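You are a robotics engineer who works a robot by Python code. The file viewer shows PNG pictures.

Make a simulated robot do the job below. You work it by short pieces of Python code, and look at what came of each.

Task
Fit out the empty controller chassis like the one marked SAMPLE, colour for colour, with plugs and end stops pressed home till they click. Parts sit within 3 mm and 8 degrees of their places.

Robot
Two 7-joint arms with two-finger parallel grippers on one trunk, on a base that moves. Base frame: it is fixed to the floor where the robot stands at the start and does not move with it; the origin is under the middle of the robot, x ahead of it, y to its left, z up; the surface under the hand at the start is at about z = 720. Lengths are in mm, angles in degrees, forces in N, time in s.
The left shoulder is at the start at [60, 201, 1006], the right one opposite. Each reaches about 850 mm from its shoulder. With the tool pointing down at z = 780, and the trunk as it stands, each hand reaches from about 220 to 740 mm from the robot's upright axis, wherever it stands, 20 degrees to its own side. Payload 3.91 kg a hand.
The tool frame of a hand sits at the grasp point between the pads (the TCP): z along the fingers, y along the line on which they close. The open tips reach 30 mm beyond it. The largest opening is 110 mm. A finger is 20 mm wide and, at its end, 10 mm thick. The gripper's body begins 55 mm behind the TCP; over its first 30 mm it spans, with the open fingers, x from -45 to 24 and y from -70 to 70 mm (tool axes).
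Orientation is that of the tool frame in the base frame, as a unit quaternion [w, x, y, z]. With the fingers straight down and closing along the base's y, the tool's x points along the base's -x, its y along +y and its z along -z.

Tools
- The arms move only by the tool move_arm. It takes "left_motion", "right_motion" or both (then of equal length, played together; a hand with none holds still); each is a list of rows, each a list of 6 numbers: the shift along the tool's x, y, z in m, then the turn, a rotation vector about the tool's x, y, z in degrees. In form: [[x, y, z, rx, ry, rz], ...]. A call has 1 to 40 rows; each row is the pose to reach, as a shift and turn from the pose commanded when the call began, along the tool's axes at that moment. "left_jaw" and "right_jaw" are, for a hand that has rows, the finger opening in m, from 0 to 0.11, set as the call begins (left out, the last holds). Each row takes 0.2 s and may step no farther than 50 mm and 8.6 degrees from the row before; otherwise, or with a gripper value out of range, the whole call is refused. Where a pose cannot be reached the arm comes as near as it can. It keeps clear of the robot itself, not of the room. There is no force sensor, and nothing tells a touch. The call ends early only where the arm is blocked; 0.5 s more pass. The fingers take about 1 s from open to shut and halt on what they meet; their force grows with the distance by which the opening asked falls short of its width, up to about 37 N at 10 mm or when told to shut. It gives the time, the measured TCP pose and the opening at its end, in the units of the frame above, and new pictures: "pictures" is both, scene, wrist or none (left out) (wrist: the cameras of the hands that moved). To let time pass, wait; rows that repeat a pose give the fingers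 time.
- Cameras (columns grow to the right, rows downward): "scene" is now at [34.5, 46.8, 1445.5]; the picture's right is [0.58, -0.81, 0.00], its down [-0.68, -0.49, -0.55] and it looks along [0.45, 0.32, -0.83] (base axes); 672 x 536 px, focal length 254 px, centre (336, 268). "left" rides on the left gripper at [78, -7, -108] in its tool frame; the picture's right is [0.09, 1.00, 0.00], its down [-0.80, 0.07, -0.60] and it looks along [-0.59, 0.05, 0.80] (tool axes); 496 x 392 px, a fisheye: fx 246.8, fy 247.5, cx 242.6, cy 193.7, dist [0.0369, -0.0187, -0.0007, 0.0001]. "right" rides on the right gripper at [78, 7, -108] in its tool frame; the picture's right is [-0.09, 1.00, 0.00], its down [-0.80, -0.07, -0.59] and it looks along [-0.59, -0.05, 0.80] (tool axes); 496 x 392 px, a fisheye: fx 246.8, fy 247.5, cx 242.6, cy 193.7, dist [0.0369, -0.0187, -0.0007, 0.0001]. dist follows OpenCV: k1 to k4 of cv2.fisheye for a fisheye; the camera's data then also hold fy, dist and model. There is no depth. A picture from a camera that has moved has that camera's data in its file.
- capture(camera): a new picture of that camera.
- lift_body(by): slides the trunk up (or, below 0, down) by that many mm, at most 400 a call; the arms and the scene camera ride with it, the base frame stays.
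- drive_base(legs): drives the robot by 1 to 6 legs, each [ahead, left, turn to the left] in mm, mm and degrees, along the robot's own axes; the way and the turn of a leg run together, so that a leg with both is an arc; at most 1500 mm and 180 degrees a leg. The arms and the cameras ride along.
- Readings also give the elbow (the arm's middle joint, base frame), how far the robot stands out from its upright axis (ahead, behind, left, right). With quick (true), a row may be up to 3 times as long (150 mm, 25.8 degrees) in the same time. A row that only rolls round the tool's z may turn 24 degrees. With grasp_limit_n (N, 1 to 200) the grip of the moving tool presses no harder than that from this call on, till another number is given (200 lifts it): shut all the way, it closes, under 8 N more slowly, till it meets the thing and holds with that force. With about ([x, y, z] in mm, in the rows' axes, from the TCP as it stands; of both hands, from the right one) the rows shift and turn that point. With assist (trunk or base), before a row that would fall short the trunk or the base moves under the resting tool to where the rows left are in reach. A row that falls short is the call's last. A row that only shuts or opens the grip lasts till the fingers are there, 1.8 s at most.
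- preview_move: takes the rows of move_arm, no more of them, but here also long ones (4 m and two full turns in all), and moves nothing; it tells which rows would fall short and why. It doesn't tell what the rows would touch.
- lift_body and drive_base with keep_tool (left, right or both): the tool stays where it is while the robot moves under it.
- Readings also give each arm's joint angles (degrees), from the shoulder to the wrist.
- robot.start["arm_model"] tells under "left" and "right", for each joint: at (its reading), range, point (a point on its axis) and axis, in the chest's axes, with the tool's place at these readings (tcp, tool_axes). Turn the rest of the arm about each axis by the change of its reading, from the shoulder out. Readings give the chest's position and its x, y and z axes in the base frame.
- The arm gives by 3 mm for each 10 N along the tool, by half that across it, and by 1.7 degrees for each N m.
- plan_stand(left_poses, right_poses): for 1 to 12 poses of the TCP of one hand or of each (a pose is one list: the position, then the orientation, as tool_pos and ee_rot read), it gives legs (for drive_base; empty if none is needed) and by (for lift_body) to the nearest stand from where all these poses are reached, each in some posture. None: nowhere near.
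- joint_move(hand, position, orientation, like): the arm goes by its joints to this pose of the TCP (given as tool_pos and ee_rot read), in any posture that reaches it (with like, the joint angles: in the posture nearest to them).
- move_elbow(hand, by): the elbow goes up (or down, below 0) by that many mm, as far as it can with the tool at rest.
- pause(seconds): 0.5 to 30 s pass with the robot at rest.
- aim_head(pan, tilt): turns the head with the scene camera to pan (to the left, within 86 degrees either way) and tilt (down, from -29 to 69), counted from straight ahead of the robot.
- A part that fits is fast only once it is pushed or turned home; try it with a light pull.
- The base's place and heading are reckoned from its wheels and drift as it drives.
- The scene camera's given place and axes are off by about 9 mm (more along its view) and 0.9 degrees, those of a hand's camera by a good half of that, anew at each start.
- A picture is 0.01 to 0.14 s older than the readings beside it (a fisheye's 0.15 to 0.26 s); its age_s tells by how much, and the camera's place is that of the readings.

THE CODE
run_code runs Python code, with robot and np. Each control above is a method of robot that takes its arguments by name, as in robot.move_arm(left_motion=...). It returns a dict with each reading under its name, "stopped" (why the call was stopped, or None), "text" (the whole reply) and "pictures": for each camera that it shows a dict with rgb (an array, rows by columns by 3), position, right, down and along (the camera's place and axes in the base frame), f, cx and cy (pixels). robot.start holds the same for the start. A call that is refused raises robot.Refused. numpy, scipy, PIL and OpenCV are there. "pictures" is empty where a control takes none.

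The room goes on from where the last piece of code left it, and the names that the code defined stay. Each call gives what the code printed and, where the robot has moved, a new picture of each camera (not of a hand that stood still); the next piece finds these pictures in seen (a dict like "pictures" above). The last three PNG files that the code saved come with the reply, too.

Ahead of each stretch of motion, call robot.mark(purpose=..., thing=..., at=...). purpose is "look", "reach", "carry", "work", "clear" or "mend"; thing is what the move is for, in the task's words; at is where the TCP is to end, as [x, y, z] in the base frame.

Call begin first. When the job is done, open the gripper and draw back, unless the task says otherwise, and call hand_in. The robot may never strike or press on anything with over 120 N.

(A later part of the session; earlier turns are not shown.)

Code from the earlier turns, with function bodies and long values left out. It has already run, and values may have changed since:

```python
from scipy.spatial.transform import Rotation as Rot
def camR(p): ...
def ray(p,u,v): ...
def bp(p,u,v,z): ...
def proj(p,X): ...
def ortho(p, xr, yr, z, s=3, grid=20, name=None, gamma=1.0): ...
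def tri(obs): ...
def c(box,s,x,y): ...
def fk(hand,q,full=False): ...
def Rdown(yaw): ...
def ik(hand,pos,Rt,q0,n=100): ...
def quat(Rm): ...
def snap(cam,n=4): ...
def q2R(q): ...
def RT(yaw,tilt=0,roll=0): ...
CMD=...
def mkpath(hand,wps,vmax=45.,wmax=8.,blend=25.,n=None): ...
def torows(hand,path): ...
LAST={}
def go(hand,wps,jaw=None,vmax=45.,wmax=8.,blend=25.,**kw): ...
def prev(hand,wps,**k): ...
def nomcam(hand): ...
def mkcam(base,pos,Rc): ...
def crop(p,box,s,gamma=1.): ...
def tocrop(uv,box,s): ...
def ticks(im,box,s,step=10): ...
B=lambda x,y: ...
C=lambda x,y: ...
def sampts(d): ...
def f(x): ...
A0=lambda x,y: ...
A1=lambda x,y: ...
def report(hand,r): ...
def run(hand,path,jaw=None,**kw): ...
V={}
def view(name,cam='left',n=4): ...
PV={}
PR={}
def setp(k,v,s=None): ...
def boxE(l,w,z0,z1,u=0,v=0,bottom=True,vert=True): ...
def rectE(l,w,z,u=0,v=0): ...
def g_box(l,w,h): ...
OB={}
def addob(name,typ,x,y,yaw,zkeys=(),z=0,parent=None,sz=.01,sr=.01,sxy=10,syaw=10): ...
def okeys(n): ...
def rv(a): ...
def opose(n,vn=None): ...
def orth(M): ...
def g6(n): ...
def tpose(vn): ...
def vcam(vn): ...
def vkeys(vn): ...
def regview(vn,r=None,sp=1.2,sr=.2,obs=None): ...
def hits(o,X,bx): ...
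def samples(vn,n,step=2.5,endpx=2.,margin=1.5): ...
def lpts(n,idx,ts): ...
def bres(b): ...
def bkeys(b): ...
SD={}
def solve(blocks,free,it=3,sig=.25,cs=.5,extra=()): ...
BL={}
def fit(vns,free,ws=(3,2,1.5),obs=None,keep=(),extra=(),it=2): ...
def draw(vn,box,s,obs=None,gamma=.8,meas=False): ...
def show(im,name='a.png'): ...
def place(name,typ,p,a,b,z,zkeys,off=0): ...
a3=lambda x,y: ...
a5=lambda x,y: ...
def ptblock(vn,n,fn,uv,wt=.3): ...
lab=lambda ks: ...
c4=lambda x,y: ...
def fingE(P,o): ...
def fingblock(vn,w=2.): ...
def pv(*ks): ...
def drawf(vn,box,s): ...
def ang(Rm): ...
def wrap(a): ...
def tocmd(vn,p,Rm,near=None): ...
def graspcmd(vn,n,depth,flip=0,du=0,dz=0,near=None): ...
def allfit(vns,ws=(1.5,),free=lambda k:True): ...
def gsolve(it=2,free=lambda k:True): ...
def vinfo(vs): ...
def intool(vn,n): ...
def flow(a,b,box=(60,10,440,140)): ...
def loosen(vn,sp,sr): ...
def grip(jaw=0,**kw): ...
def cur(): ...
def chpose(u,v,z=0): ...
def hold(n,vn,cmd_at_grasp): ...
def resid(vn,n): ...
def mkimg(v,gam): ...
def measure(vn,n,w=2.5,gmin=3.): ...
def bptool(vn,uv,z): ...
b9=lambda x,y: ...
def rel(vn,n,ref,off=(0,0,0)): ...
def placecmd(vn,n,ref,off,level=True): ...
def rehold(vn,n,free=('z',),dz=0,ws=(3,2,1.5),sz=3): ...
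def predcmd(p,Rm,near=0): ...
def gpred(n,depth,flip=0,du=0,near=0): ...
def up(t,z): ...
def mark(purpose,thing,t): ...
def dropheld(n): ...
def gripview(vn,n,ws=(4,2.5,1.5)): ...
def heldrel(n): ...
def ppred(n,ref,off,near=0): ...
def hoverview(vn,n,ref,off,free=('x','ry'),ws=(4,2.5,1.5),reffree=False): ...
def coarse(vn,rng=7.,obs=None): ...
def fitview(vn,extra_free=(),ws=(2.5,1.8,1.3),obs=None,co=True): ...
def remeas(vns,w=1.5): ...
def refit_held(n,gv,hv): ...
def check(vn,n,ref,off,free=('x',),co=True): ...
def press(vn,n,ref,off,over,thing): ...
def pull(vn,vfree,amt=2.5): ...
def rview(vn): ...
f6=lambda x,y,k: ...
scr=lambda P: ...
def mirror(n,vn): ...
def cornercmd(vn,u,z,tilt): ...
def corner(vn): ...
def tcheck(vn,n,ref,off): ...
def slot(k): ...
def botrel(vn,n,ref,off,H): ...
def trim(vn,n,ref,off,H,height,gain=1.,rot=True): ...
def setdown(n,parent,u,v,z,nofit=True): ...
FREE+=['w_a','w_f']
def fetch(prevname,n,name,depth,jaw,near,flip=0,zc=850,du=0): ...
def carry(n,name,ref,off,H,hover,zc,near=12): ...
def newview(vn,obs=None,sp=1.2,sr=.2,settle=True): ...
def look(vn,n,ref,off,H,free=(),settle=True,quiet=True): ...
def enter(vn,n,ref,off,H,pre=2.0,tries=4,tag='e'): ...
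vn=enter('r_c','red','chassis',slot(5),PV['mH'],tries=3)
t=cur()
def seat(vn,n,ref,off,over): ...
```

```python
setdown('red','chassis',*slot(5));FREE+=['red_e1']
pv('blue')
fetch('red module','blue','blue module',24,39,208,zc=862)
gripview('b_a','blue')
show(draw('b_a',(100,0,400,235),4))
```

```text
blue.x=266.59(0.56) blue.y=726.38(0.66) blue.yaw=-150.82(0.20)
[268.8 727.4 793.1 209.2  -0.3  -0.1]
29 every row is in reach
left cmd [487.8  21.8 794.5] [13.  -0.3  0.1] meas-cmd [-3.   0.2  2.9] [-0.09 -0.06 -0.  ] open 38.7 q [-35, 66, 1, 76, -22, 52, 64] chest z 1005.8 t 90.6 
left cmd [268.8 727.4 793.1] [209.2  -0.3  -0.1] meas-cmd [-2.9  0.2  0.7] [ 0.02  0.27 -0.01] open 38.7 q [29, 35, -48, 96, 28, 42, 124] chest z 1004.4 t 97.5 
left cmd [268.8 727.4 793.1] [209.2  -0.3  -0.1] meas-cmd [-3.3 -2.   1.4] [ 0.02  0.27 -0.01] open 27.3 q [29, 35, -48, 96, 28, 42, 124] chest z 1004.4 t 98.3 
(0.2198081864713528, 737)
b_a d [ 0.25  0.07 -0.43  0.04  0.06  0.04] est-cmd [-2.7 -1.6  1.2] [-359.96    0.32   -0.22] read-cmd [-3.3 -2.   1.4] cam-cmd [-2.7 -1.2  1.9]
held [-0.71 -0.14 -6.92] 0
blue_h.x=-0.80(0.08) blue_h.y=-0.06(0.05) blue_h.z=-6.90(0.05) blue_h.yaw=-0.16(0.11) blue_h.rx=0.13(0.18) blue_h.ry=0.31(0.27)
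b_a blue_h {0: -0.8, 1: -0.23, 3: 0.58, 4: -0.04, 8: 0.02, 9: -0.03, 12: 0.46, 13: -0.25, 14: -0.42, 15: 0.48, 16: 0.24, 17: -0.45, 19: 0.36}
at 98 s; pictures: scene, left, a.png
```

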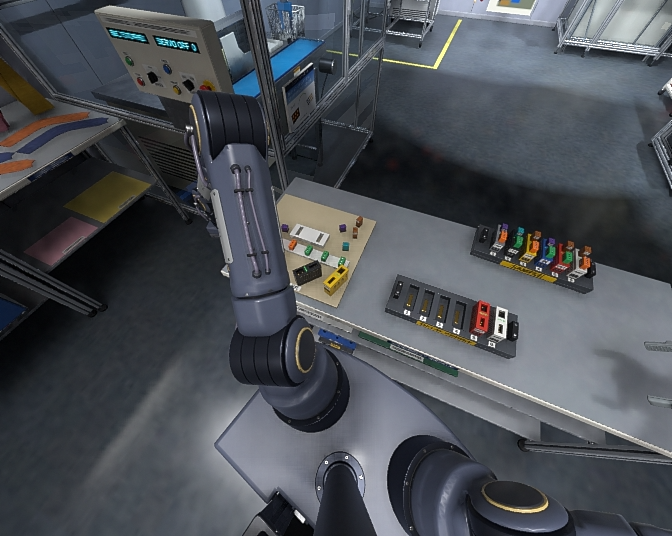

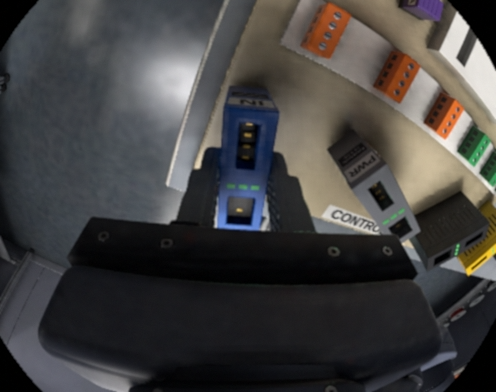

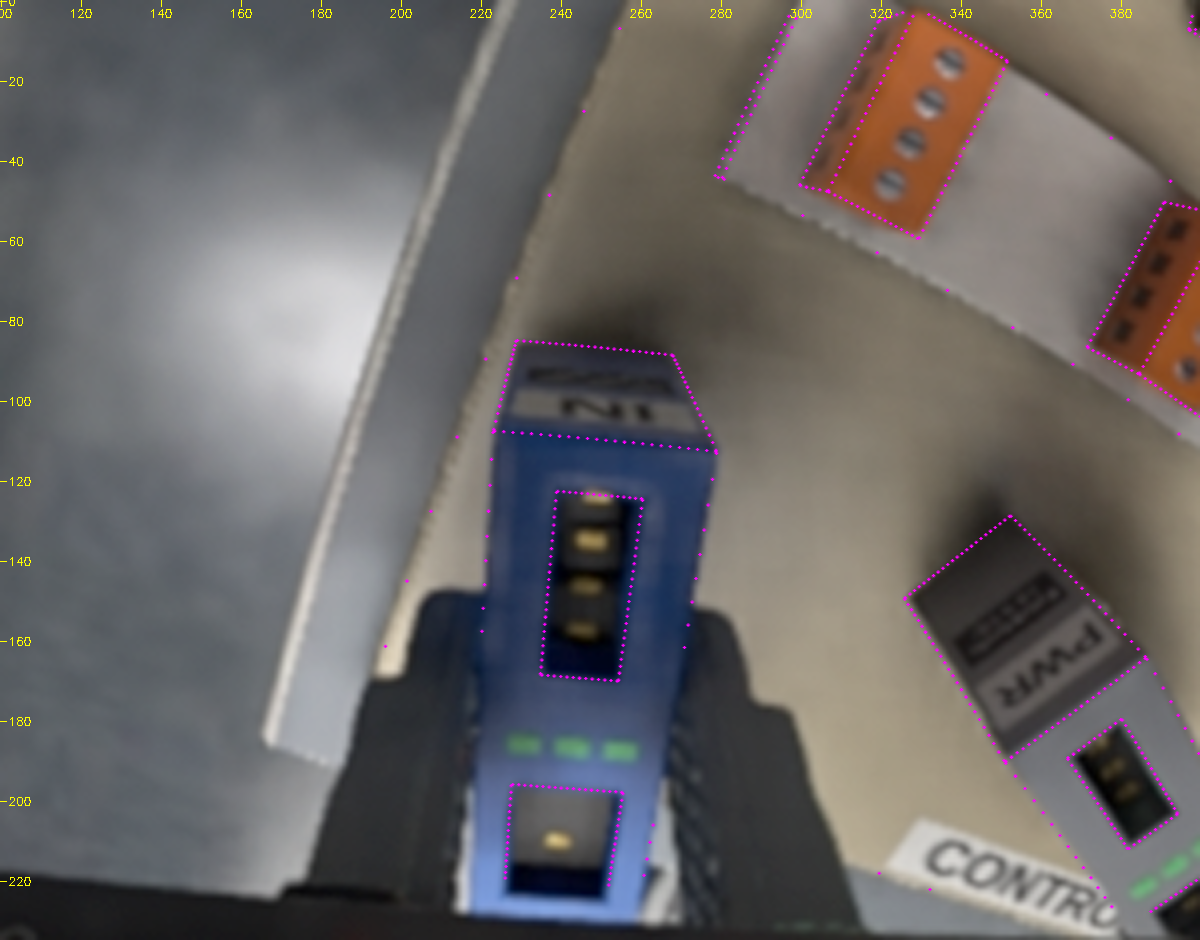

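```python
def biasat(p):
    W=[];D=[]
    for v in FREE:
        tp,tR=tpose(v);W.append(1/(40**2+np.sum((tp-p)**2))**1.5);D.append(tp-V[v]['cmd'][:3])
    return np.array(W)@np.array(D)/sum(W)
def enter(vn,n,ref,off,H,pre=2.0,tries=4,tag='e',inlim=-1.1):
    """trim and rest the part on the rim with a few newtons until it drops in"""
    e,a=botrel(vn,n,ref,off,H);R2=opose(ref)[1];zc=None
    bs=[biasat(tpose(vn)[0])]
    for i in range(tries):
        b=tpose(vn)[0]-V[vn]['cmd'][:3];bs.append(b);w=.3 if i<2 else .8;bb=w*b+(1-w)*np.mean(bs,0)
        if np.abs(a).max()>.7: 
            t=placecmd(vn,n+'_h',ref,(off[0],off[1],H-pre))
        else:
            t=cur();t[:3]+=R2@np.array([-e[0],-e[1],-pre-e[2]])
        t[:2]+=(b-bb)[:2];print('trim',(t-cur()).round(2))
        if zc is None:
            zc=t[2];rows=[up(t,max(t[2]+pre+1.5,(t[2]+cur()[2])/2)),t] if e[2]>1.5 else [t]
        else: t[2]=zc;rows=[t]
        run('left',np.array(rows));vn='%s_%s%d'%(n,tag,i)
        e,a=look(vn,n,ref,off,H,free=('x','ry') if OB[n]['type']=='module' else ())
        if e[2]<inlim: FREE.append(vn);return vn
        if max(abs(e[0]),abs(e[1]))<.45: zc-=1.0
    print('not in yet');return None
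carry('blue','blue module','chassis',slot(4),PV['mH'],6,874)
e,a=look('b_b','blue','chassis',slot(4),PV['mH'],free=('x','ry'))
show(draw('b_b',(120,40,420,235),4,gamma=.65))
```

```text
[478.7  66.9 823.2  12.9   0.4  -0.1]
29 left hand would fall short: row 26 (row 26: joint 7 at its end (1 is at the shoulder); short by 15.0 mm and 190.0 degrees; another posture of the arm reaches the last pose; with assist the robot looks for a place from which the rows are in reach)
Traceback (most recent call last):
  File "code60", line 26, in <module>
    carry('blue','blue module','chassis',slot(4),PV['mH'],6,874)
    ~~~~~^^^^^^^^^^^^^^^^^^^^^^^^^^^^^^^^^^^^^^^^^^^^^^^^^^^^^^^
  File "code54", line 5, in carry
    assert 'every row' in tx
           ^^^^^^^^^^^^^^^^^
AssertionError
at 98 s; pictures: scene
```

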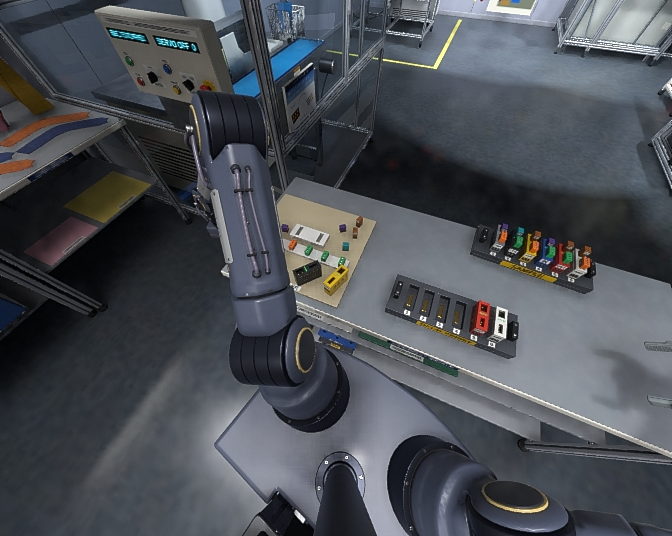

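```python
def torows(hand,path):
    p0,a0=CMD[hand];R0=RT(*a0);out=[];pr_=np.zeros(3)
    for q in path:
        w=np.degrees(Rot.from_matrix(R0.T@RT(*q[3:])).as_rotvec());n=np.linalg.norm(w)
        if n>1e-6:
            w2=w*(n-360)/n
            if np.linalg.norm(w2-pr_)<np.linalg.norm(w-pr_): w=w2
        pr_=w;out.append([float(x) for x in np.r_[R0.T@(q[:3]-p0)/1000,w]])
    return out
carry('blue','blue module','chassis',slot(4),PV['mH'],6,874)
e,a=look('b_b','blue','chassis',slot(4),PV['mH'],free=('x','ry'))
show(draw('b_b',(120,40,420,235),4,gamma=.65))
```

```text
[478.7  66.9 823.2  12.9   0.4  -0.1]
29 every row is in reach
left cmd [478.7  66.9 823.2] [12.9  0.4 -0.1] meas-cmd [-0.6 -0.1  1.9] [-0.08  0.25 -0.16] open 27.5 q [-33, 58, -1, 85, -21, 50, 61] chest z 1004.6 t 105.3 
blue_h.x=-1.05(0.05) blue_h.y=-0.06(0.05) blue_h.z=-6.90(0.05) blue_h.yaw=-0.16(0.11) blue_h.rx=0.13(0.18) blue_h.ry=-0.24(0.13)
b_b fit 0.18 607 held res 0.15 143 est-cmd [0.2 1.  1.5] BOTTOM [2.23 1.59 6.77] [-0.03 -0.37 -0.19]
at 106 s; pictures: scene, left, a.png
```

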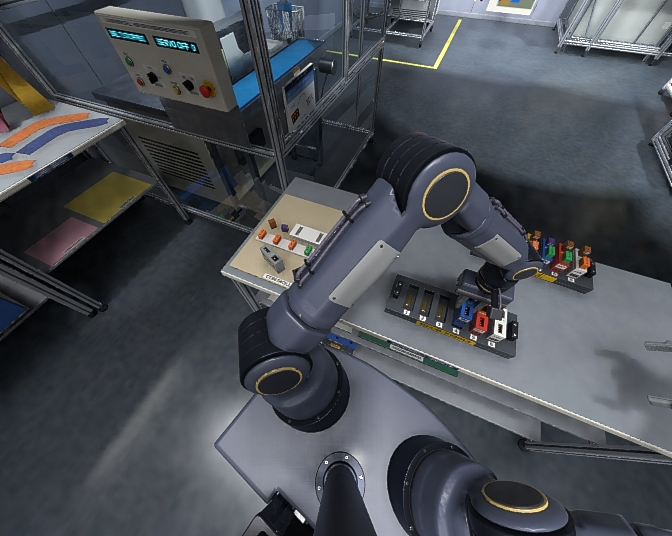

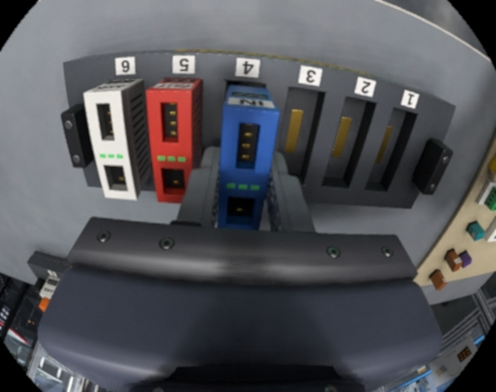

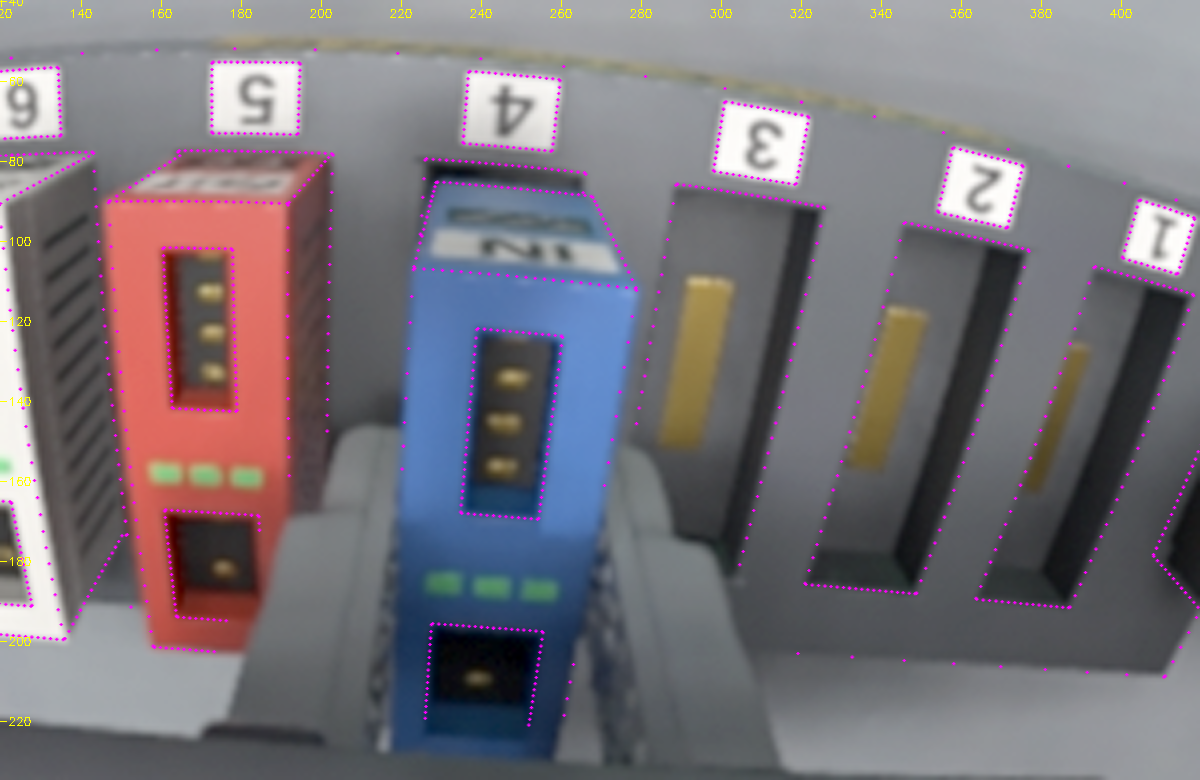

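```python
vn=enter('b_b','blue','chassis',slot(4),PV['mH'])
if vn:
    seat(vn,'blue','chassis',slot(4),3)
    e,a=look('b_s','blue','chassis',slot(4),PV['mH'])
```

```text
trim [-1.22 -1.32 -8.77  0.    0.    0.  ]
left cmd [477.5  65.6 814.4] [12.9  0.4 -0.1] meas-cmd [-0.5 -0.6  1.3] [-0.08  0.25 -0.16] open 27.5 q [-33, 59, -1, 85, -21, 49, 61] chest z 1004.6 t 106.6 
blue_h.x=-1.05(0.06) blue_h.y=-0.06(0.05) blue_h.z=-6.90(0.05) blue_h.yaw=-0.16(0.11) blue_h.rx=0.13(0.18) blue_h.ry=-0.23(0.29)
blue_e0 fit 0.18 602 held res 0.15 130 est-cmd [0.  0.7 1.4] BOTTOM [ 0.48  0.3  -2.16] [-0.1  -0.38 -0.15]
left cmd [477.5  65.3 795.7] [13.   0.1 -0. ] meas-cmd [-1.  -0.9  4. ] [ 0.01  0.14 -0.14] open 27.5 q [-33, 61, -1, 85, -22, 48, 62] chest z 1004.8 t 108.2 
b_s fit 0.20 602 held res 0.16 129 est-cmd [0.1 0.1 4.4] BOTTOM [  0.23  -0.33 -17.85] [ 0.16 -0.25 -0.04]
at 109 s; pictures: scene, left
```

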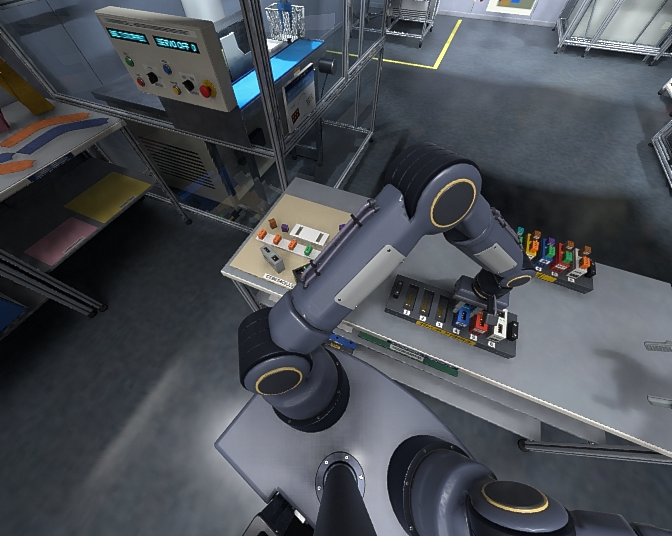

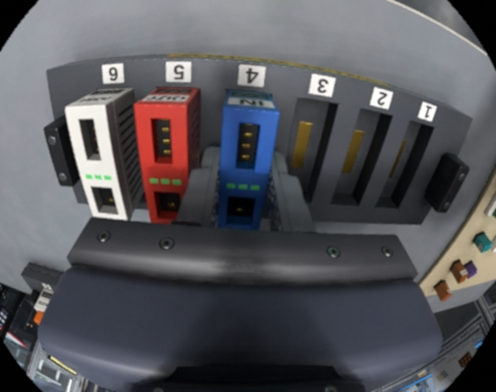

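```python
setdown('blue','chassis',*slot(4))
fetch('blue module','yellow','yellow module',24,39,0,zc=855)
gripview('y_a','yellow')
assert 26<LAST['left']['left_opening']<29 and abs(PV['yellow_h.x'])<4
carry('yellow','yellow module','chassis',slot(3),PV['mH'],6,868)
e,a=look('y_b','yellow','chassis',slot(3),PV['mH'],free=('x','ry'))
show(np.hstack([draw('y_a',(180,40,320,235),4,gamma=.65),draw('y_b',(150,40,350,235),4,gamma=.65)]))
```

```text
[361.1 414.3 792.5  -5.1   0.2   0.1]
13 every row is in reach
left cmd [477.5  65.3 795.7] [13.   0.1 -0. ] meas-cmd [-1.8 -2.1 -0.1] [ 0.13  0.15 -0.02] open 39.2 q [-33, 61, -1, 85, -22, 47, 62] chest z 1004.6 t 109.6 
left cmd [361.1 414.3 792.5] [-5.1  0.2  0.1] meas-cmd [-2.1 -1.3 -1.5] [-0.09  0.18  0.02] open 39.2 q [5, 28, -12, 126, -35, 24, 11] chest z 1005.1 t 112.6 
left cmd [361.1 414.3 792.5] [-5.1  0.2  0.1] meas-cmd [-0.5 -1.9 -0.5] [-0.09  0.18  0.02] open 27.6 q [5, 28, -12, 126, -35, 24, 11] chest z 1005.1 t 113.8 
(0.1907202656568503, 797)
y_a d [ 0.29  0.29  0.11  0.01 -0.03 -0.02] est-cmd [-0.2 -0.9 -0.8] [-0.05 -0.14 -0.08] read-cmd [-0.5 -1.9 -0.5] cam-cmd [-0.4 -0.4 -1.3]
held [-1.2  -1.22 -4.27] 0
yellow_h.x=-1.15(0.05) yellow_h.y=-0.07(0.05) yellow_h.z=-4.27(0.05) yellow_h.yaw=0.10(0.10) yellow_h.rx=-0.13(0.17) yellow_h.ry=0.14(0.12)
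y_a yellow_h {0: 0.32, 1: -0.04, 3: 0.08, 4: 0.06, 8: -0.03, 9: -0.52, 12: -0.33, 13: 0.04, 14: 0.06, 15: -0.02, 16: -0.14, 17: 0.08, 19: 0.57}
[468.1 110.9 820.1  12.7   0.3   0.2]
12 every row is in reach
left cmd [468.1 110.9 820.1] [12.7  0.3  0.2] meas-cmd [-2.8 -1.8  2.4] [-0.14  0.12 -0.33] open 27.6 q [-30, 53, -1, 93, -24, 46, 60] chest z 1006.0 t 116.7 
yellow_h.x=-1.11(0.05) yellow_h.y=-0.07(0.05) yellow_h.z=-4.27(0.05) yellow_h.yaw=0.10(0.10) yellow_h.rx=-0.13(0.17) yellow_h.ry=-0.23(0.12)
y_b fit 0.17 578 held res 0.19 152 est-cmd [-1.6 -0.8  2.9] BOTTOM [-0.73 -0.41  7.72] [-0.   -0.34 -0.22]
at 117 s; pictures: scene, left, a.png
```

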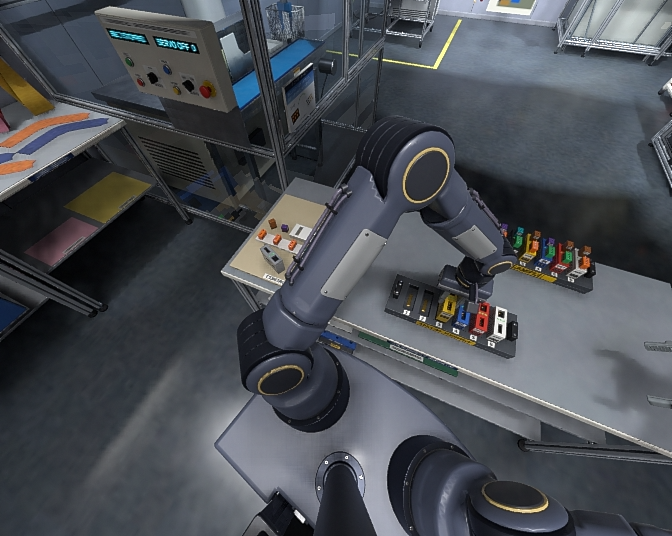

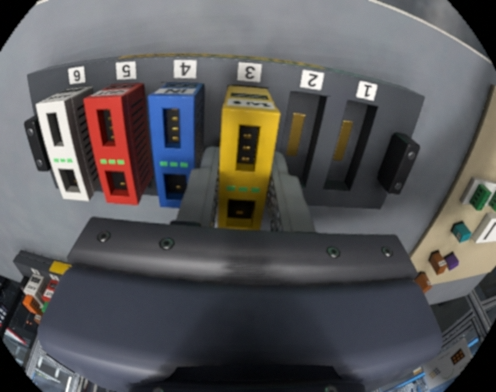

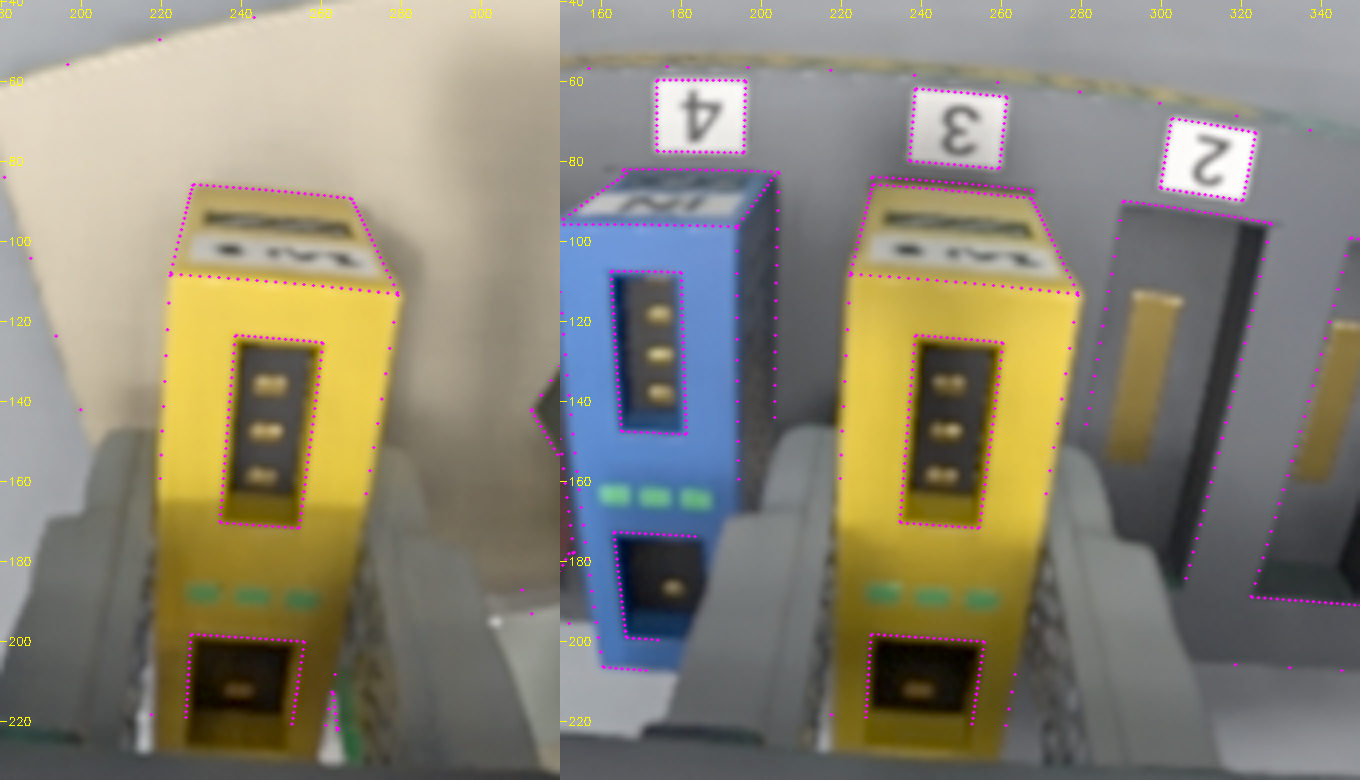

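```python
vn=enter('y_b','yellow','chassis',slot(3),PV['mH'])
if vn:
    seat(vn,'yellow','chassis',slot(3),3)
    e,a=look('y_s','yellow','chassis',slot(3),PV['mH'])
```

```text
trim [ 0.27  0.34 -9.72  0.    0.    0.  ]
left cmd [468.3 111.3 810.4] [12.7  0.3  0.2] meas-cmd [-2.  -1.   4.5] [-0.06  0.47 -0.33] open 27.6 q [-30, 54, -1, 93, -24, 46, 60] chest z 1006.1 t 117.9 
yellow_h.x=-1.10(0.05) yellow_h.y=-0.07(0.05) yellow_h.z=-4.27(0.05) yellow_h.yaw=0.10(0.10) yellow_h.rx=-0.13(0.17) yellow_h.ry=-0.16(0.12)
yellow_e0 fit 0.18 568 held res 0.19 153 est-cmd [-1.9 -0.6  5. ] BOTTOM [-1.09  0.29  0.12] [ 0.12  0.09 -0.26]
trim [ 0.75 -0.08 -2.12  0.    0.    0.  ]
left cmd [469.1 111.2 810.4] [12.7  0.3  0.2] meas-cmd [-2.7 -0.9  4.5] [-0.06  0.47 -0.33] open 27.6 q [-30, 54, -1, 93, -24, 46, 60] chest z 1006.0 t 118.7 
yellow_h.x=-1.11(0.05) yellow_h.y=-0.07(0.05) yellow_h.z=-4.27(0.05) yellow_h.yaw=0.10(0.10) yellow_h.rx=-0.13(0.17) yellow_h.ry=-0.15(0.12)
yellow_e1 fit 0.18 572 held res 0.19 153 est-cmd [-2.6 -0.5  5. ] BOTTOM [-1.11  0.25  0.1 ] [ 0.13  0.16 -0.28]
trim [ 0.96  0.   -2.1   0.    0.    0.  ]
left cmd [470.1 111.2 810.4] [12.7  0.3  0.2] meas-cmd [-2.6 -1.2  2.1] [-0.03  0.25 -0.22] open 27.6 q [-30, 54, -1, 93, -24, 45, 60] chest z 1005.9 t 119.8 
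yellow_h.x=-1.07(0.06) yellow_h.y=-0.07(0.05) yellow_h.z=-4.27(0.05) yellow_h.yaw=0.10(0.10) yellow_h.rx=-0.13(0.17) yellow_h.ry=-0.39(0.26)
yellow_e2 fit 0.18 589 held res 0.20 136 est-cmd [-2.2 -0.7  2.7] BOTTOM [ 0.85 -0.27 -2.18] [ 0.06 -0.46 -0.21]
left cmd [469.8 111.3 791.7] [12.9 -0.   0.2] meas-cmd [-3.  -2.   5.8] [-0.05 -0.03 -0.  ] open 27.6 q [-29, 56, -2, 92, -24, 44, 61] chest z 1007.3 t 121.3 
y_s fit 0.20 590 held res 0.19 132 est-cmd [-1.6 -0.9  5.9] BOTTOM [  1.21  -0.24 -17.74] [ 0.19 -0.42  0.2 ]
at 122 s; pictures: scene, left
```

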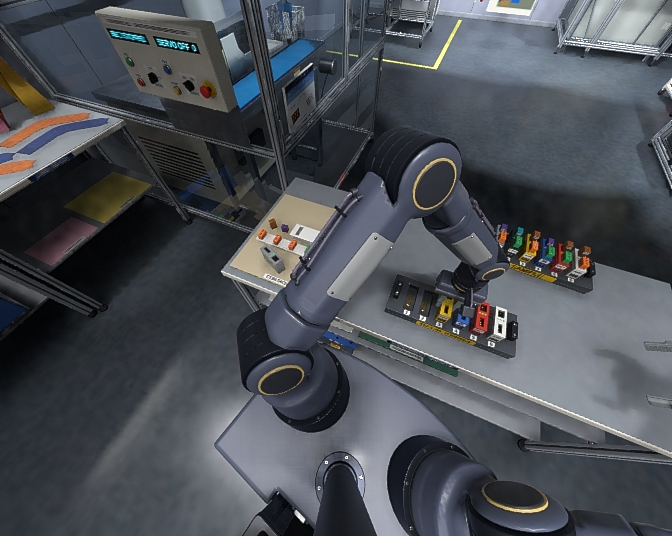

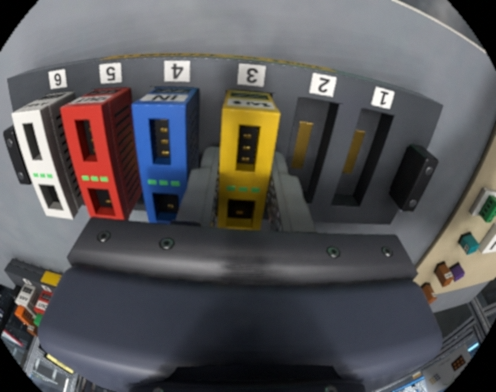

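```python
def slot(k): return np.array([-.1,(3.5-k)*PV['pitch'],39.8])
setdown('yellow','chassis',.6,slot(3)[1],39.8)
fetch('yellow module','black','black module',24,39,154,zc=855)
gripview('k_a','black')
assert 26<LAST['left']['left_opening']<29 and abs(PV['black_h.x'])<4
show(draw('k_a',(100,20,400,235),4,gamma=.55))
```

```text
[329.2 499.8 793.6 154.   -0.1  -0.2]
22 every row is in reach
left cmd [469.8 111.3 791.7] [12.9 -0.   0.2] meas-cmd [-2.7 -2.5  3.7] [-0.15 -0.15 -0.12] open 38.5 q [-29, 57, -2, 93, -24, 43, 61] chest z 1007.1 t 122.6 
left cmd [329.2 499.8 793.6] [154.   -0.1  -0.2] meas-cmd [-2.5 -3.7 -0.2] [ 0.06  0.28 -0.17] open 38.8 q [-2, 27, -41, 126, 2, 21, 119] chest z 1005.9 t 127.5 
left cmd [329.2 499.8 793.6] [154.   -0.1  -0.2] meas-cmd [-3.8 -2.9  1.7] [0.04 0.17 0.31] open 27.8 q [-3, 27, -41, 126, 2, 22, 119] chest z 1005.9 t 128.2 
(0.1966143430849036, 463)
k_a d [ 1.47  0.12  0.13 -0.05  0.37  0.09] est-cmd [-2.  -2.5  1.7] [0.35 0.55 0.26] read-cmd [-3.8 -2.9  1.7] cam-cmd [-3.2 -2.3  1.6]
held [-0.55 -1.69 -7.94] 0
black_h.x=-0.43(0.07) black_h.y=0.09(0.06) black_h.z=-7.93(0.05) black_h.yaw=-0.12(0.12) black_h.rx=-0.23(0.21) black_h.ry=0.76(0.15)
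k_a black_h {0: -0.18, 1: -0.23, 3: 0.91, 4: 0.2, 8: -0.14, 9: -0.06, 12: 1.64, 13: -0.4, 14: -0.76, 15: 1.38, 16: 0.97, 17: -0.45, 19: 0.63}
at 128 s; pictures: scene, left, a.png
```

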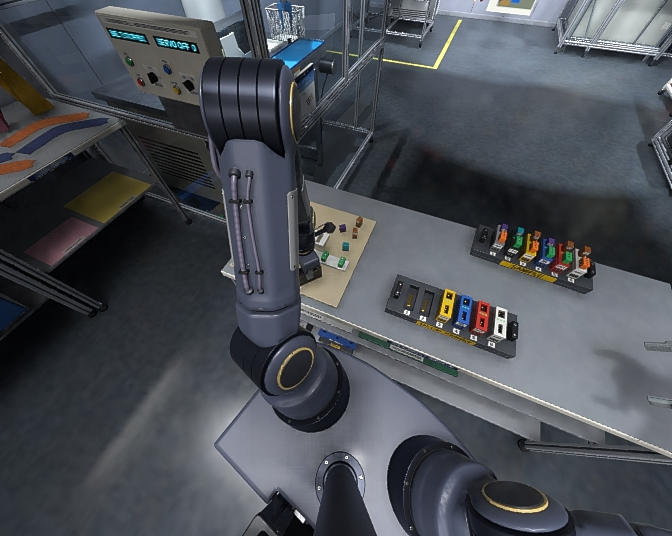

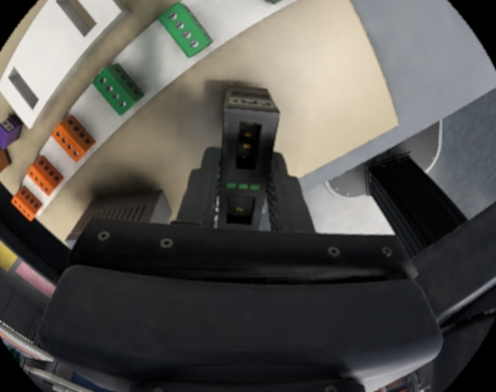

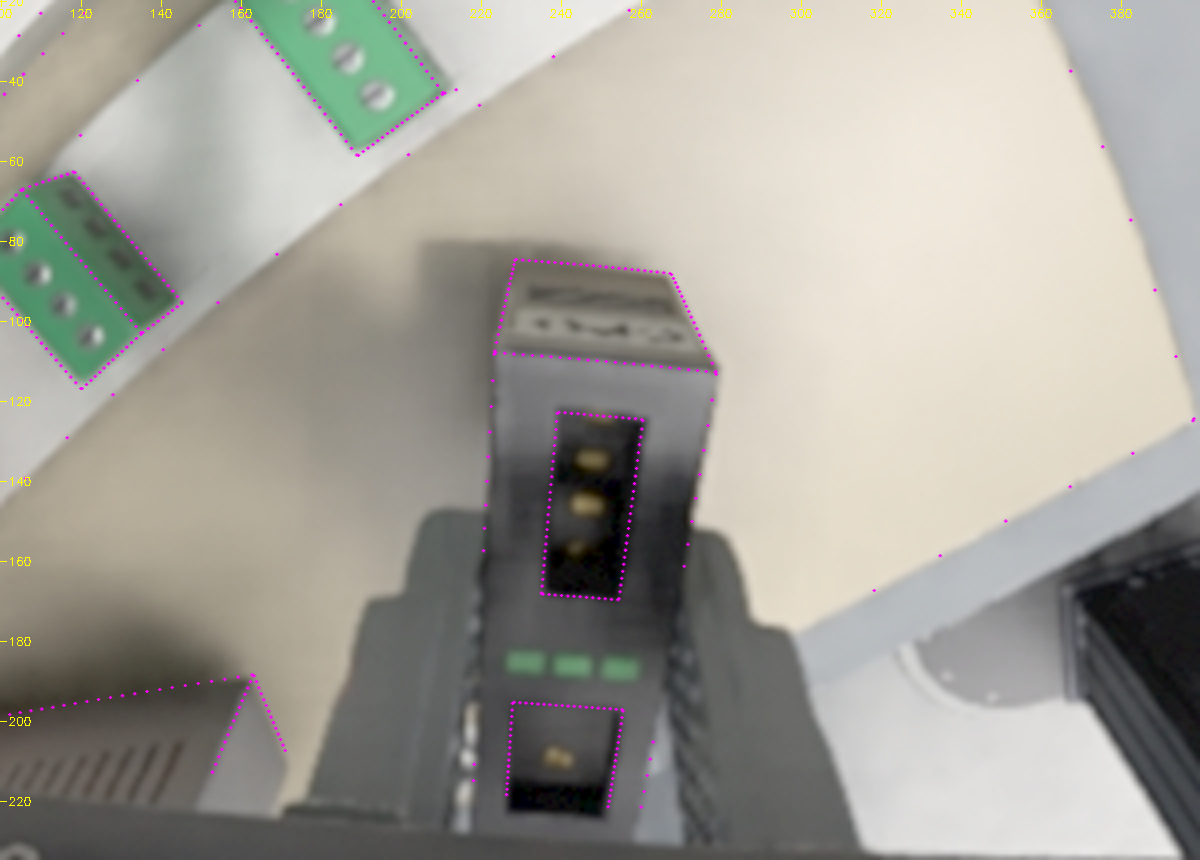

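```python
carry('black','black module','chassis',slot(2),PV['mH'],6,868)
e,a=look('k_b','black','chassis',slot(2),PV['mH'],free=('x','ry'))
def zfit(vn,n):
    h=n+'_h';sv={k:(PV[k],PR[k]) for k in PV if k.startswith(h+'.')};k=BL.get(vn)
    PR[h+'.z']=(PV[h+'.z'],3);PR[h+'.x']=(PV[h+'.x'],3);PR[h+'.ry']=(0,.3);nf=OB[h].get('nofit');OB[h]['nofit']=False
    fit([vn],lambda k:k in(h+'.x',h+'.z',h+'.ry'),ws=(2,1.5),obs=[h]);print(vn,'was',round(sv[h+'.z'][0],2),'now',[round(PV[h+'.'+a],2) for a in('z','x','ry')],round(SD[h+'.z'],2))
    for q,(a,b) in sv.items(): PV[q]=a;PR[q]=b
    OB[h]['nofit']=nf;BL.pop(vn)
    if k: BL[vn]=k
for vn,n in[('r_b2','red'),('b_b','blue'),('y_b','yellow'),('k_a','black'),('k_b','black')]: zfit(vn,n)
show(draw('k_b',(150,40,350,235),4,gamma=.55))
```

```text
[458.5 156.4 822.9  13.    0.9   0.3]
22 every row is in reach
left cmd [458.5 156.4 822.9] [13.   0.9  0.3] meas-cmd [-2.1  0.   1.7] [-0.15  0.07 -0.06] open 27.8 q [-29, 48, -5, 100, -23, 42, 56] chest z 1004.6 t 133.1 
black_h.x=-0.87(0.11) black_h.y=0.09(0.06) black_h.z=-7.93(0.05) black_h.yaw=-0.12(0.12) black_h.rx=-0.23(0.21) black_h.ry=0.10(0.18)
k_b fit 0.15 546 held res 0.57 126 est-cmd [-1.   0.6  0.8] BOTTOM [1.27 1.55 4.79] [ 0.05 -0.71  0.13]
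r_b2 was -5.56 now [np.float64(-5.47), np.float64(0.49), np.float64(-0.26)] 0.25
b_b was -6.9 now [np.float64(-6.86), np.float64(-1.06), np.float64(-0.21)] 0.24
y_b was -4.27 now [np.float64(-4.33), np.float64(-1.07), np.float64(-0.18)] 0.22
k_a was -7.93 now [np.float64(-5.74), np.float64(-1.28), np.float64(0.16)] 0.36
k_b was -7.93 now [np.float64(-6.64), np.float64(-1.47), np.float64(-0.23)] 0.46
at 134 s; pictures: scene, left, a.png
```

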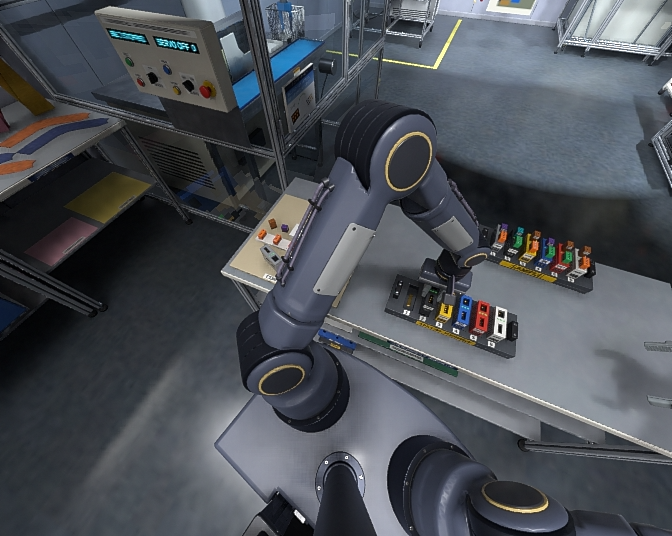

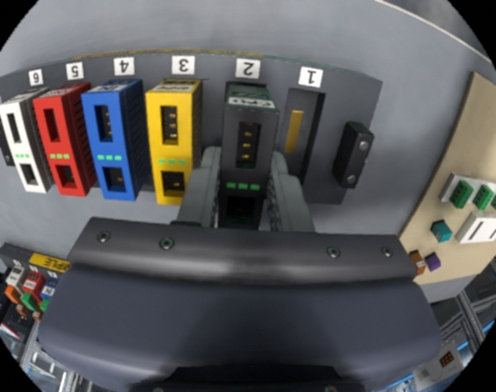

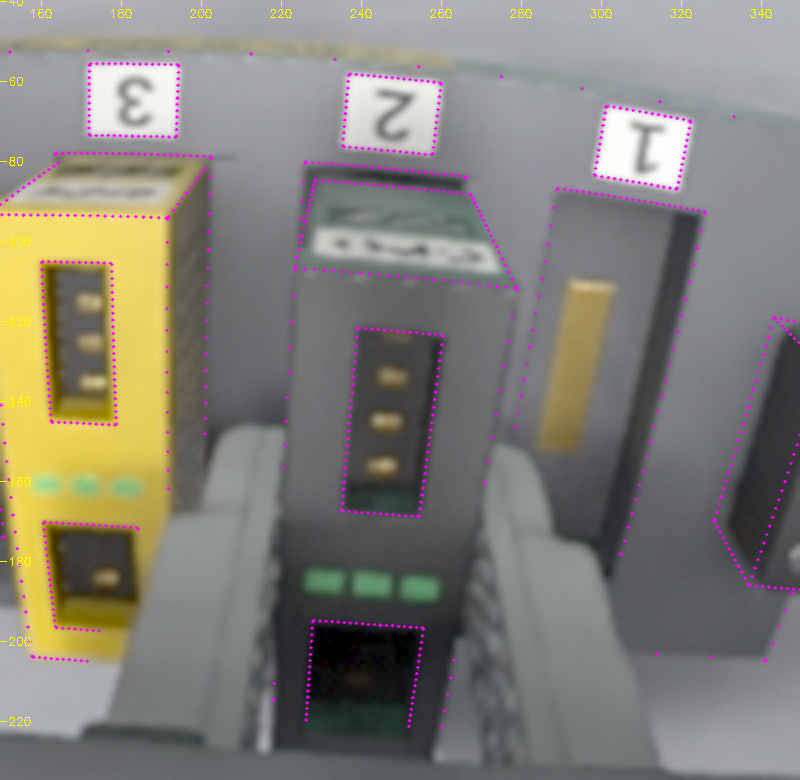

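```python
h='black_h';setp(h+'.z',-6.1,.05);PV[h+'.x']=-1.55;PV[h+'.ry']=-.25;PV[h+'.y']=-.08;PV[h+'.rx']=0
print(botrel('k_b','black','chassis',slot(2),PV['mH']))
vn=enter('k_b','black','chassis',slot(2),PV['mH'],pre=2.3,inlim=-1.4)
if vn:
    seat(vn,'black','chassis',slot(2),3)
    e,a=look('k_s','black','chassis',slot(2),PV['mH'])
```

```text
(array([0.91, 1.6 , 6.61]), array([ 0.28, -1.06,  0.13]))
trim [ 0.76 -0.6  -8.93 -0.13 -1.06 -0.27]
left cmd [459.3 155.8 814. ] [12.9 -0.1 -0. ] meas-cmd [-1.5 -1.2  5.3] [-0.04 -0.49  0.31] open 27.8 q [-28, 49, -4, 100, -22, 42, 56] chest z 1004.7 t 134.2 
black_h.x=-1.77(0.11) black_h.y=-0.08(0.06) black_h.z=-6.10(0.46) black_h.yaw=-0.12(0.12) black_h.rx=0.00(0.21) black_h.ry=-0.38(0.27)
black_e0 fit 0.17 539 held res 0.62 128 est-cmd [-1.2 -0.4  3.7] BOTTOM [ 0.3  -0.4   0.54] [ 0.01 -0.49  0.29]
!! poor fit
trim [-0.3   0.26 -2.84  0.    0.    0.  ]
left cmd [459. 156. 813.] [12.9 -0.1 -0. ] meas-cmd [-1.2 -1.3  6.2] [-0.05 -0.38  0.31] open 27.8 q [-28, 49, -4, 100, -22, 42, 56] chest z 1004.6 t 135.1 
black_h.x=-1.94(0.10) black_h.y=-0.08(0.06) black_h.z=-6.10(0.46) black_h.yaw=-0.12(0.12) black_h.rx=0.00(0.21) black_h.ry=0.44(0.36)
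black_e1 fit 0.18 546 held res 0.37 114 est-cmd [-0.8  0.   1.3] BOTTOM [-0.81  0.17 -2.81] [-0.07  0.66  0.13]
left cmd [459.1 155.9 795. ] [12.8  0.3  0. ] meas-cmd [-3.3 -2.2  6.1] [ 0.05  0.03 -0.08] open 27.8 q [-28, 51, -5, 100, -23, 40, 56] chest z 1004.8 t 136.7 
k_s fit 0.19 544 held res 0.43 109 est-cmd [-1.5 -0.3  5.7] BOTTOM [ -1.17   0.14 -16.42] [ 0.18  0.32 -0.19]
at 137 s; pictures: scene, left
```

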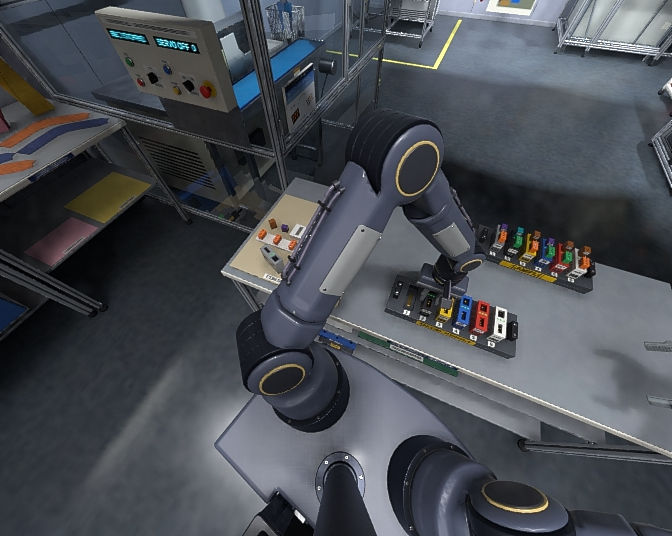

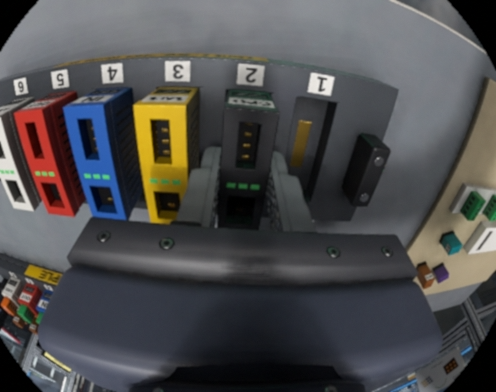

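```python
setdown('black','chassis',-.4,slot(2)[1],39.8)
fetch('black module','grey','grey module',24,39,-101,zc=850)
gripview('g_a','grey');zfit('g_a','grey')
assert 26<LAST['left']['left_opening']<29 and abs(PV['grey_h.x'])<4
carry('grey','grey module','chassis',slot(1),PV['mH'],6,864)
e,a=look('g_b','grey','chassis',slot(1),PV['mH'],free=('x','ry'));zfit('g_b','grey')
show(np.hstack([draw('g_a',(180,40,320,235),4,gamma=.65),draw('g_b',(130,40,350,235),4,gamma=.65)]))
```

```text
[ 306.8  625.4  792.5 -101.3   -0.1    0.3]
18 every row is in reach
left cmd [459.1 155.9 795. ] [12.8  0.3  0. ] meas-cmd [-3.6 -1.6  1.6] [ 0.15  0.15 -0.08] open 38.8 q [-28, 52, -5, 100, -23, 39, 56] chest z 1004.5 t 138.3 
left cmd [306.8 625.4 792.5] [-101.3   -0.1    0.3] meas-cmd [-1.1  0.9  4.5] [-0.26 -0.1   0.07] open 38.8 q [55, 23, 5, 111, -26, 33, -131] chest z 1006.5 t 142.4 
left cmd [306.8 625.4 792.5] [-101.3   -0.1    0.3] meas-cmd [-0.4 -0.3  3.8] [-0.25  0.06  0.14] open 27.5 q [55, 23, 5, 111, -26, 33, -131] chest z 1006.4 t 143.5 
(0.21266579755673348, 556)
g_a d [-0.34 -0.64 -0.54 -0.1   0.1  -0.03] est-cmd [-0.9 -0.7  3.4] [ 0.09  0.39 -0.14] read-cmd [-0.4 -0.3  3.8] cam-cmd [-0.7  0.2  4.2]
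held [ 1.1  -1.09 -8.54] 0
grey_h.x=1.13(0.06) grey_h.y=-0.16(0.05) grey_h.z=-8.54(0.05) grey_h.yaw=0.01(0.10) grey_h.rx=-0.08(0.18) grey_h.ry=0.49(0.14)
g_a grey_h {0: 0.04, 1: -0.02, 3: 0.48, 4: 0.14, 8: 0.26, 9: -0.25, 12: 0.2, 13: -0.15, 14: -0.2, 15: -0.13, 16: 0.39, 17: -0.22, 19: 0.2}
g_a was -8.54 now [np.float64(-7.91), np.float64(0.9), np.float64(0.32)] 0.33
[446.4 201.8 824.   12.8   0.6   0.1]
18 every row is in reach
left cmd [446.4 201.8 824. ] [12.8  0.6  0.1] meas-cmd [-2.9 -0.6 -0. ] [-0.2  -0.03 -0.01] open 27.5 q [-20, 43, 1, 107, -30, 41, 58] chest z 1006.6 t 147.6 
grey_h.x=0.79(0.05) grey_h.y=-0.16(0.05) grey_h.z=-8.54(0.33) grey_h.yaw=0.01(0.10) grey_h.rx=-0.08(0.18) grey_h.ry=-0.08(0.13)
g_b fit 0.15 524 held res 0.31 139 est-cmd [-1.8  0.2  0.6] BOTTOM [-0.02  1.96  5.12] [-0.06 -0.44 -0.17]
g_b was -8.54 now [np.float64(-8.74), np.float64(0.88), np.float64(-0.05)] 0.26
at 148 s; pictures: scene, left, a.png
```

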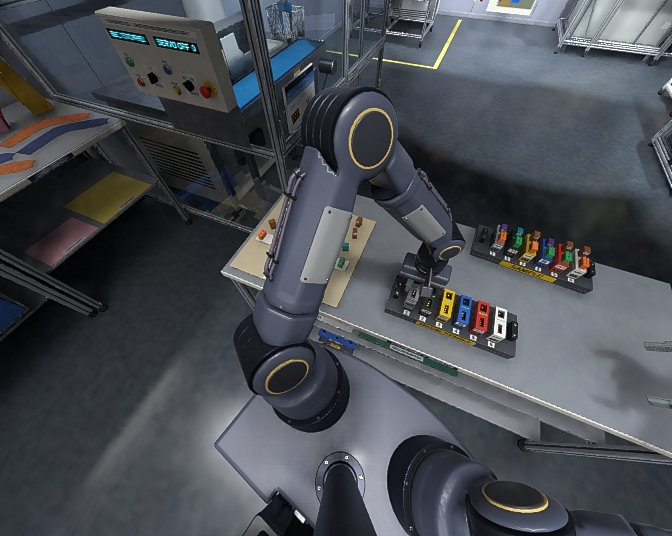

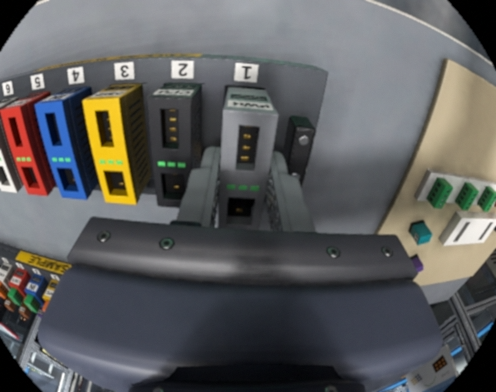

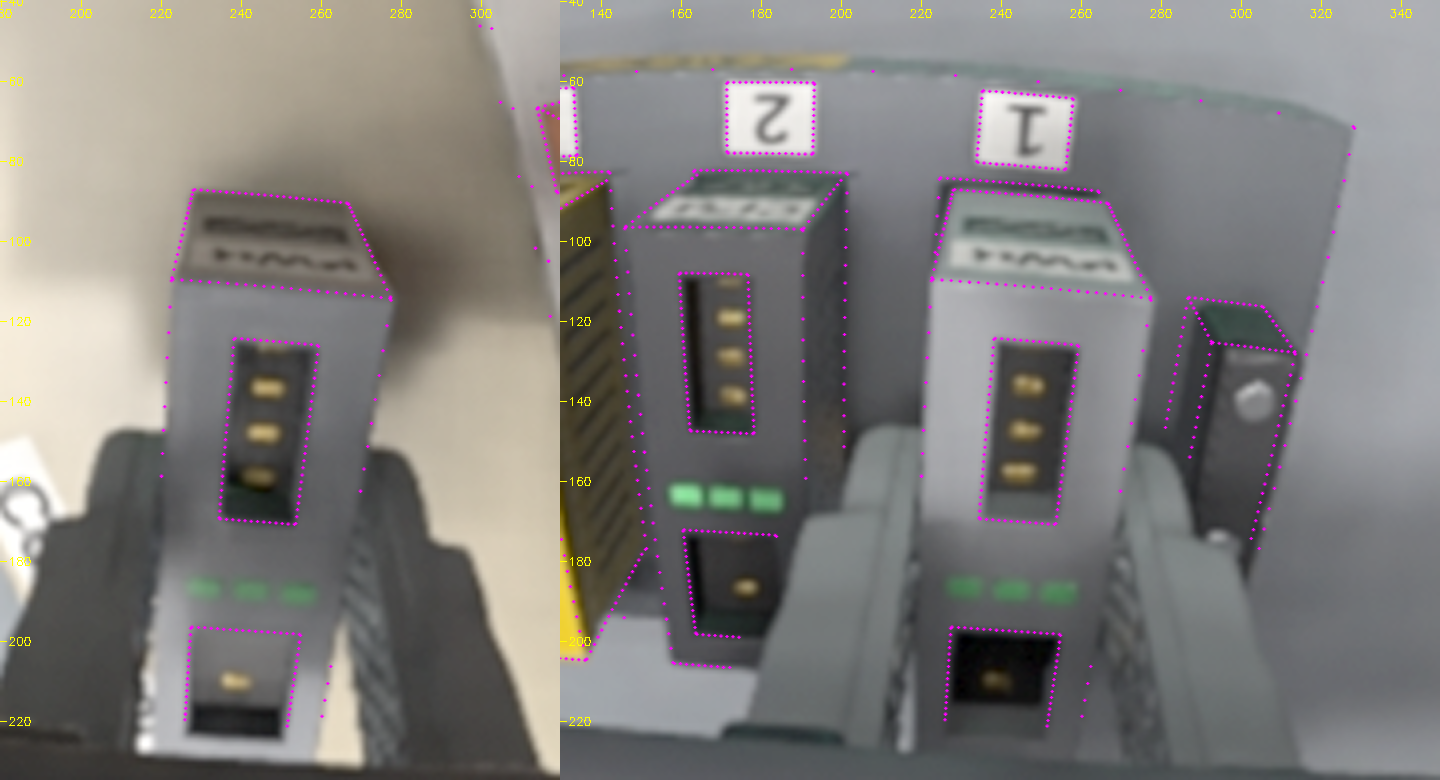

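```python
setp('es1_p.y',PV['ev'],.6);setp('es1_p.z',PV['eh'],1);setp('es2_p.y',-PV['ev'],.6);setp('es2_p.z',PV['eh'],1);setp('es2_p.x',0,.6)
vn=enter('g_b','grey','chassis',slot(1),PV['mH'],pre=2.3,inlim=-1.4)
if vn:
    seat(vn,'grey','chassis',slot(1),3)
    e,a=look('g_s','grey','chassis',slot(1),PV['mH'])
```

```text
trim [ 0.27 -1.19 -7.42  0.    0.    0.  ]
left cmd [446.6 200.6 816.6] [12.8  0.6  0.1] meas-cmd [-3.3 -1.6  1.8] [-0.2  -0.03 -0.12] open 27.5 q [-20, 44, 0, 107, -31, 40, 58] chest z 1006.6 t 149.2 
grey_h.x=0.79(0.07) grey_h.y=-0.16(0.05) grey_h.z=-8.54(0.26) grey_h.yaw=0.01(0.10) grey_h.rx=-0.08(0.18) grey_h.ry=-0.10(0.31)
grey_e0 fit 0.16 508 held res 0.36 127 est-cmd [-1.8 -0.3  1.8] BOTTOM [-0.09  0.24 -1.15] [-0.05 -0.45 -0.19]
trim [ 0.04  0.02 -1.15  0.    0.    0.  ]
left cmd [446.7 200.6 815.6] [12.8  0.6  0.1] meas-cmd [-2.8 -1.2  1.6] [-0.2  -0.03 -0.12] open 27.5 q [-20, 44, 0, 107, -31, 40, 58] chest z 1006.6 t 150.1 
grey_h.x=0.78(0.07) grey_h.y=-0.16(0.05) grey_h.z=-8.54(0.26) grey_h.yaw=0.01(0.10) grey_h.rx=-0.08(0.18) grey_h.ry=-0.07(0.31)
grey_e1 fit 0.16 501 held res 0.35 127 est-cmd [-1.5 -0.2  1.8] BOTTOM [ 0.17  0.22 -2.08] [-0.06 -0.44 -0.18]
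left cmd [446.9 200.5 796.9] [12.9  0.3  0.2] meas-cmd [-2.3 -1.4  5.5] [ 0.01  0.08 -0.34] open 27.5 q [-20, 47, -1, 106, -31, 38, 58] chest z 1006.8 t 151.8 
g_s fit 0.18 496 held res 0.32 126 est-cmd [-1.7 -0.5  5.1] BOTTOM [ -0.2    0.28 -17.55] [ 0.31 -0.17 -0.24]
at 152 s; pictures: scene, left
```

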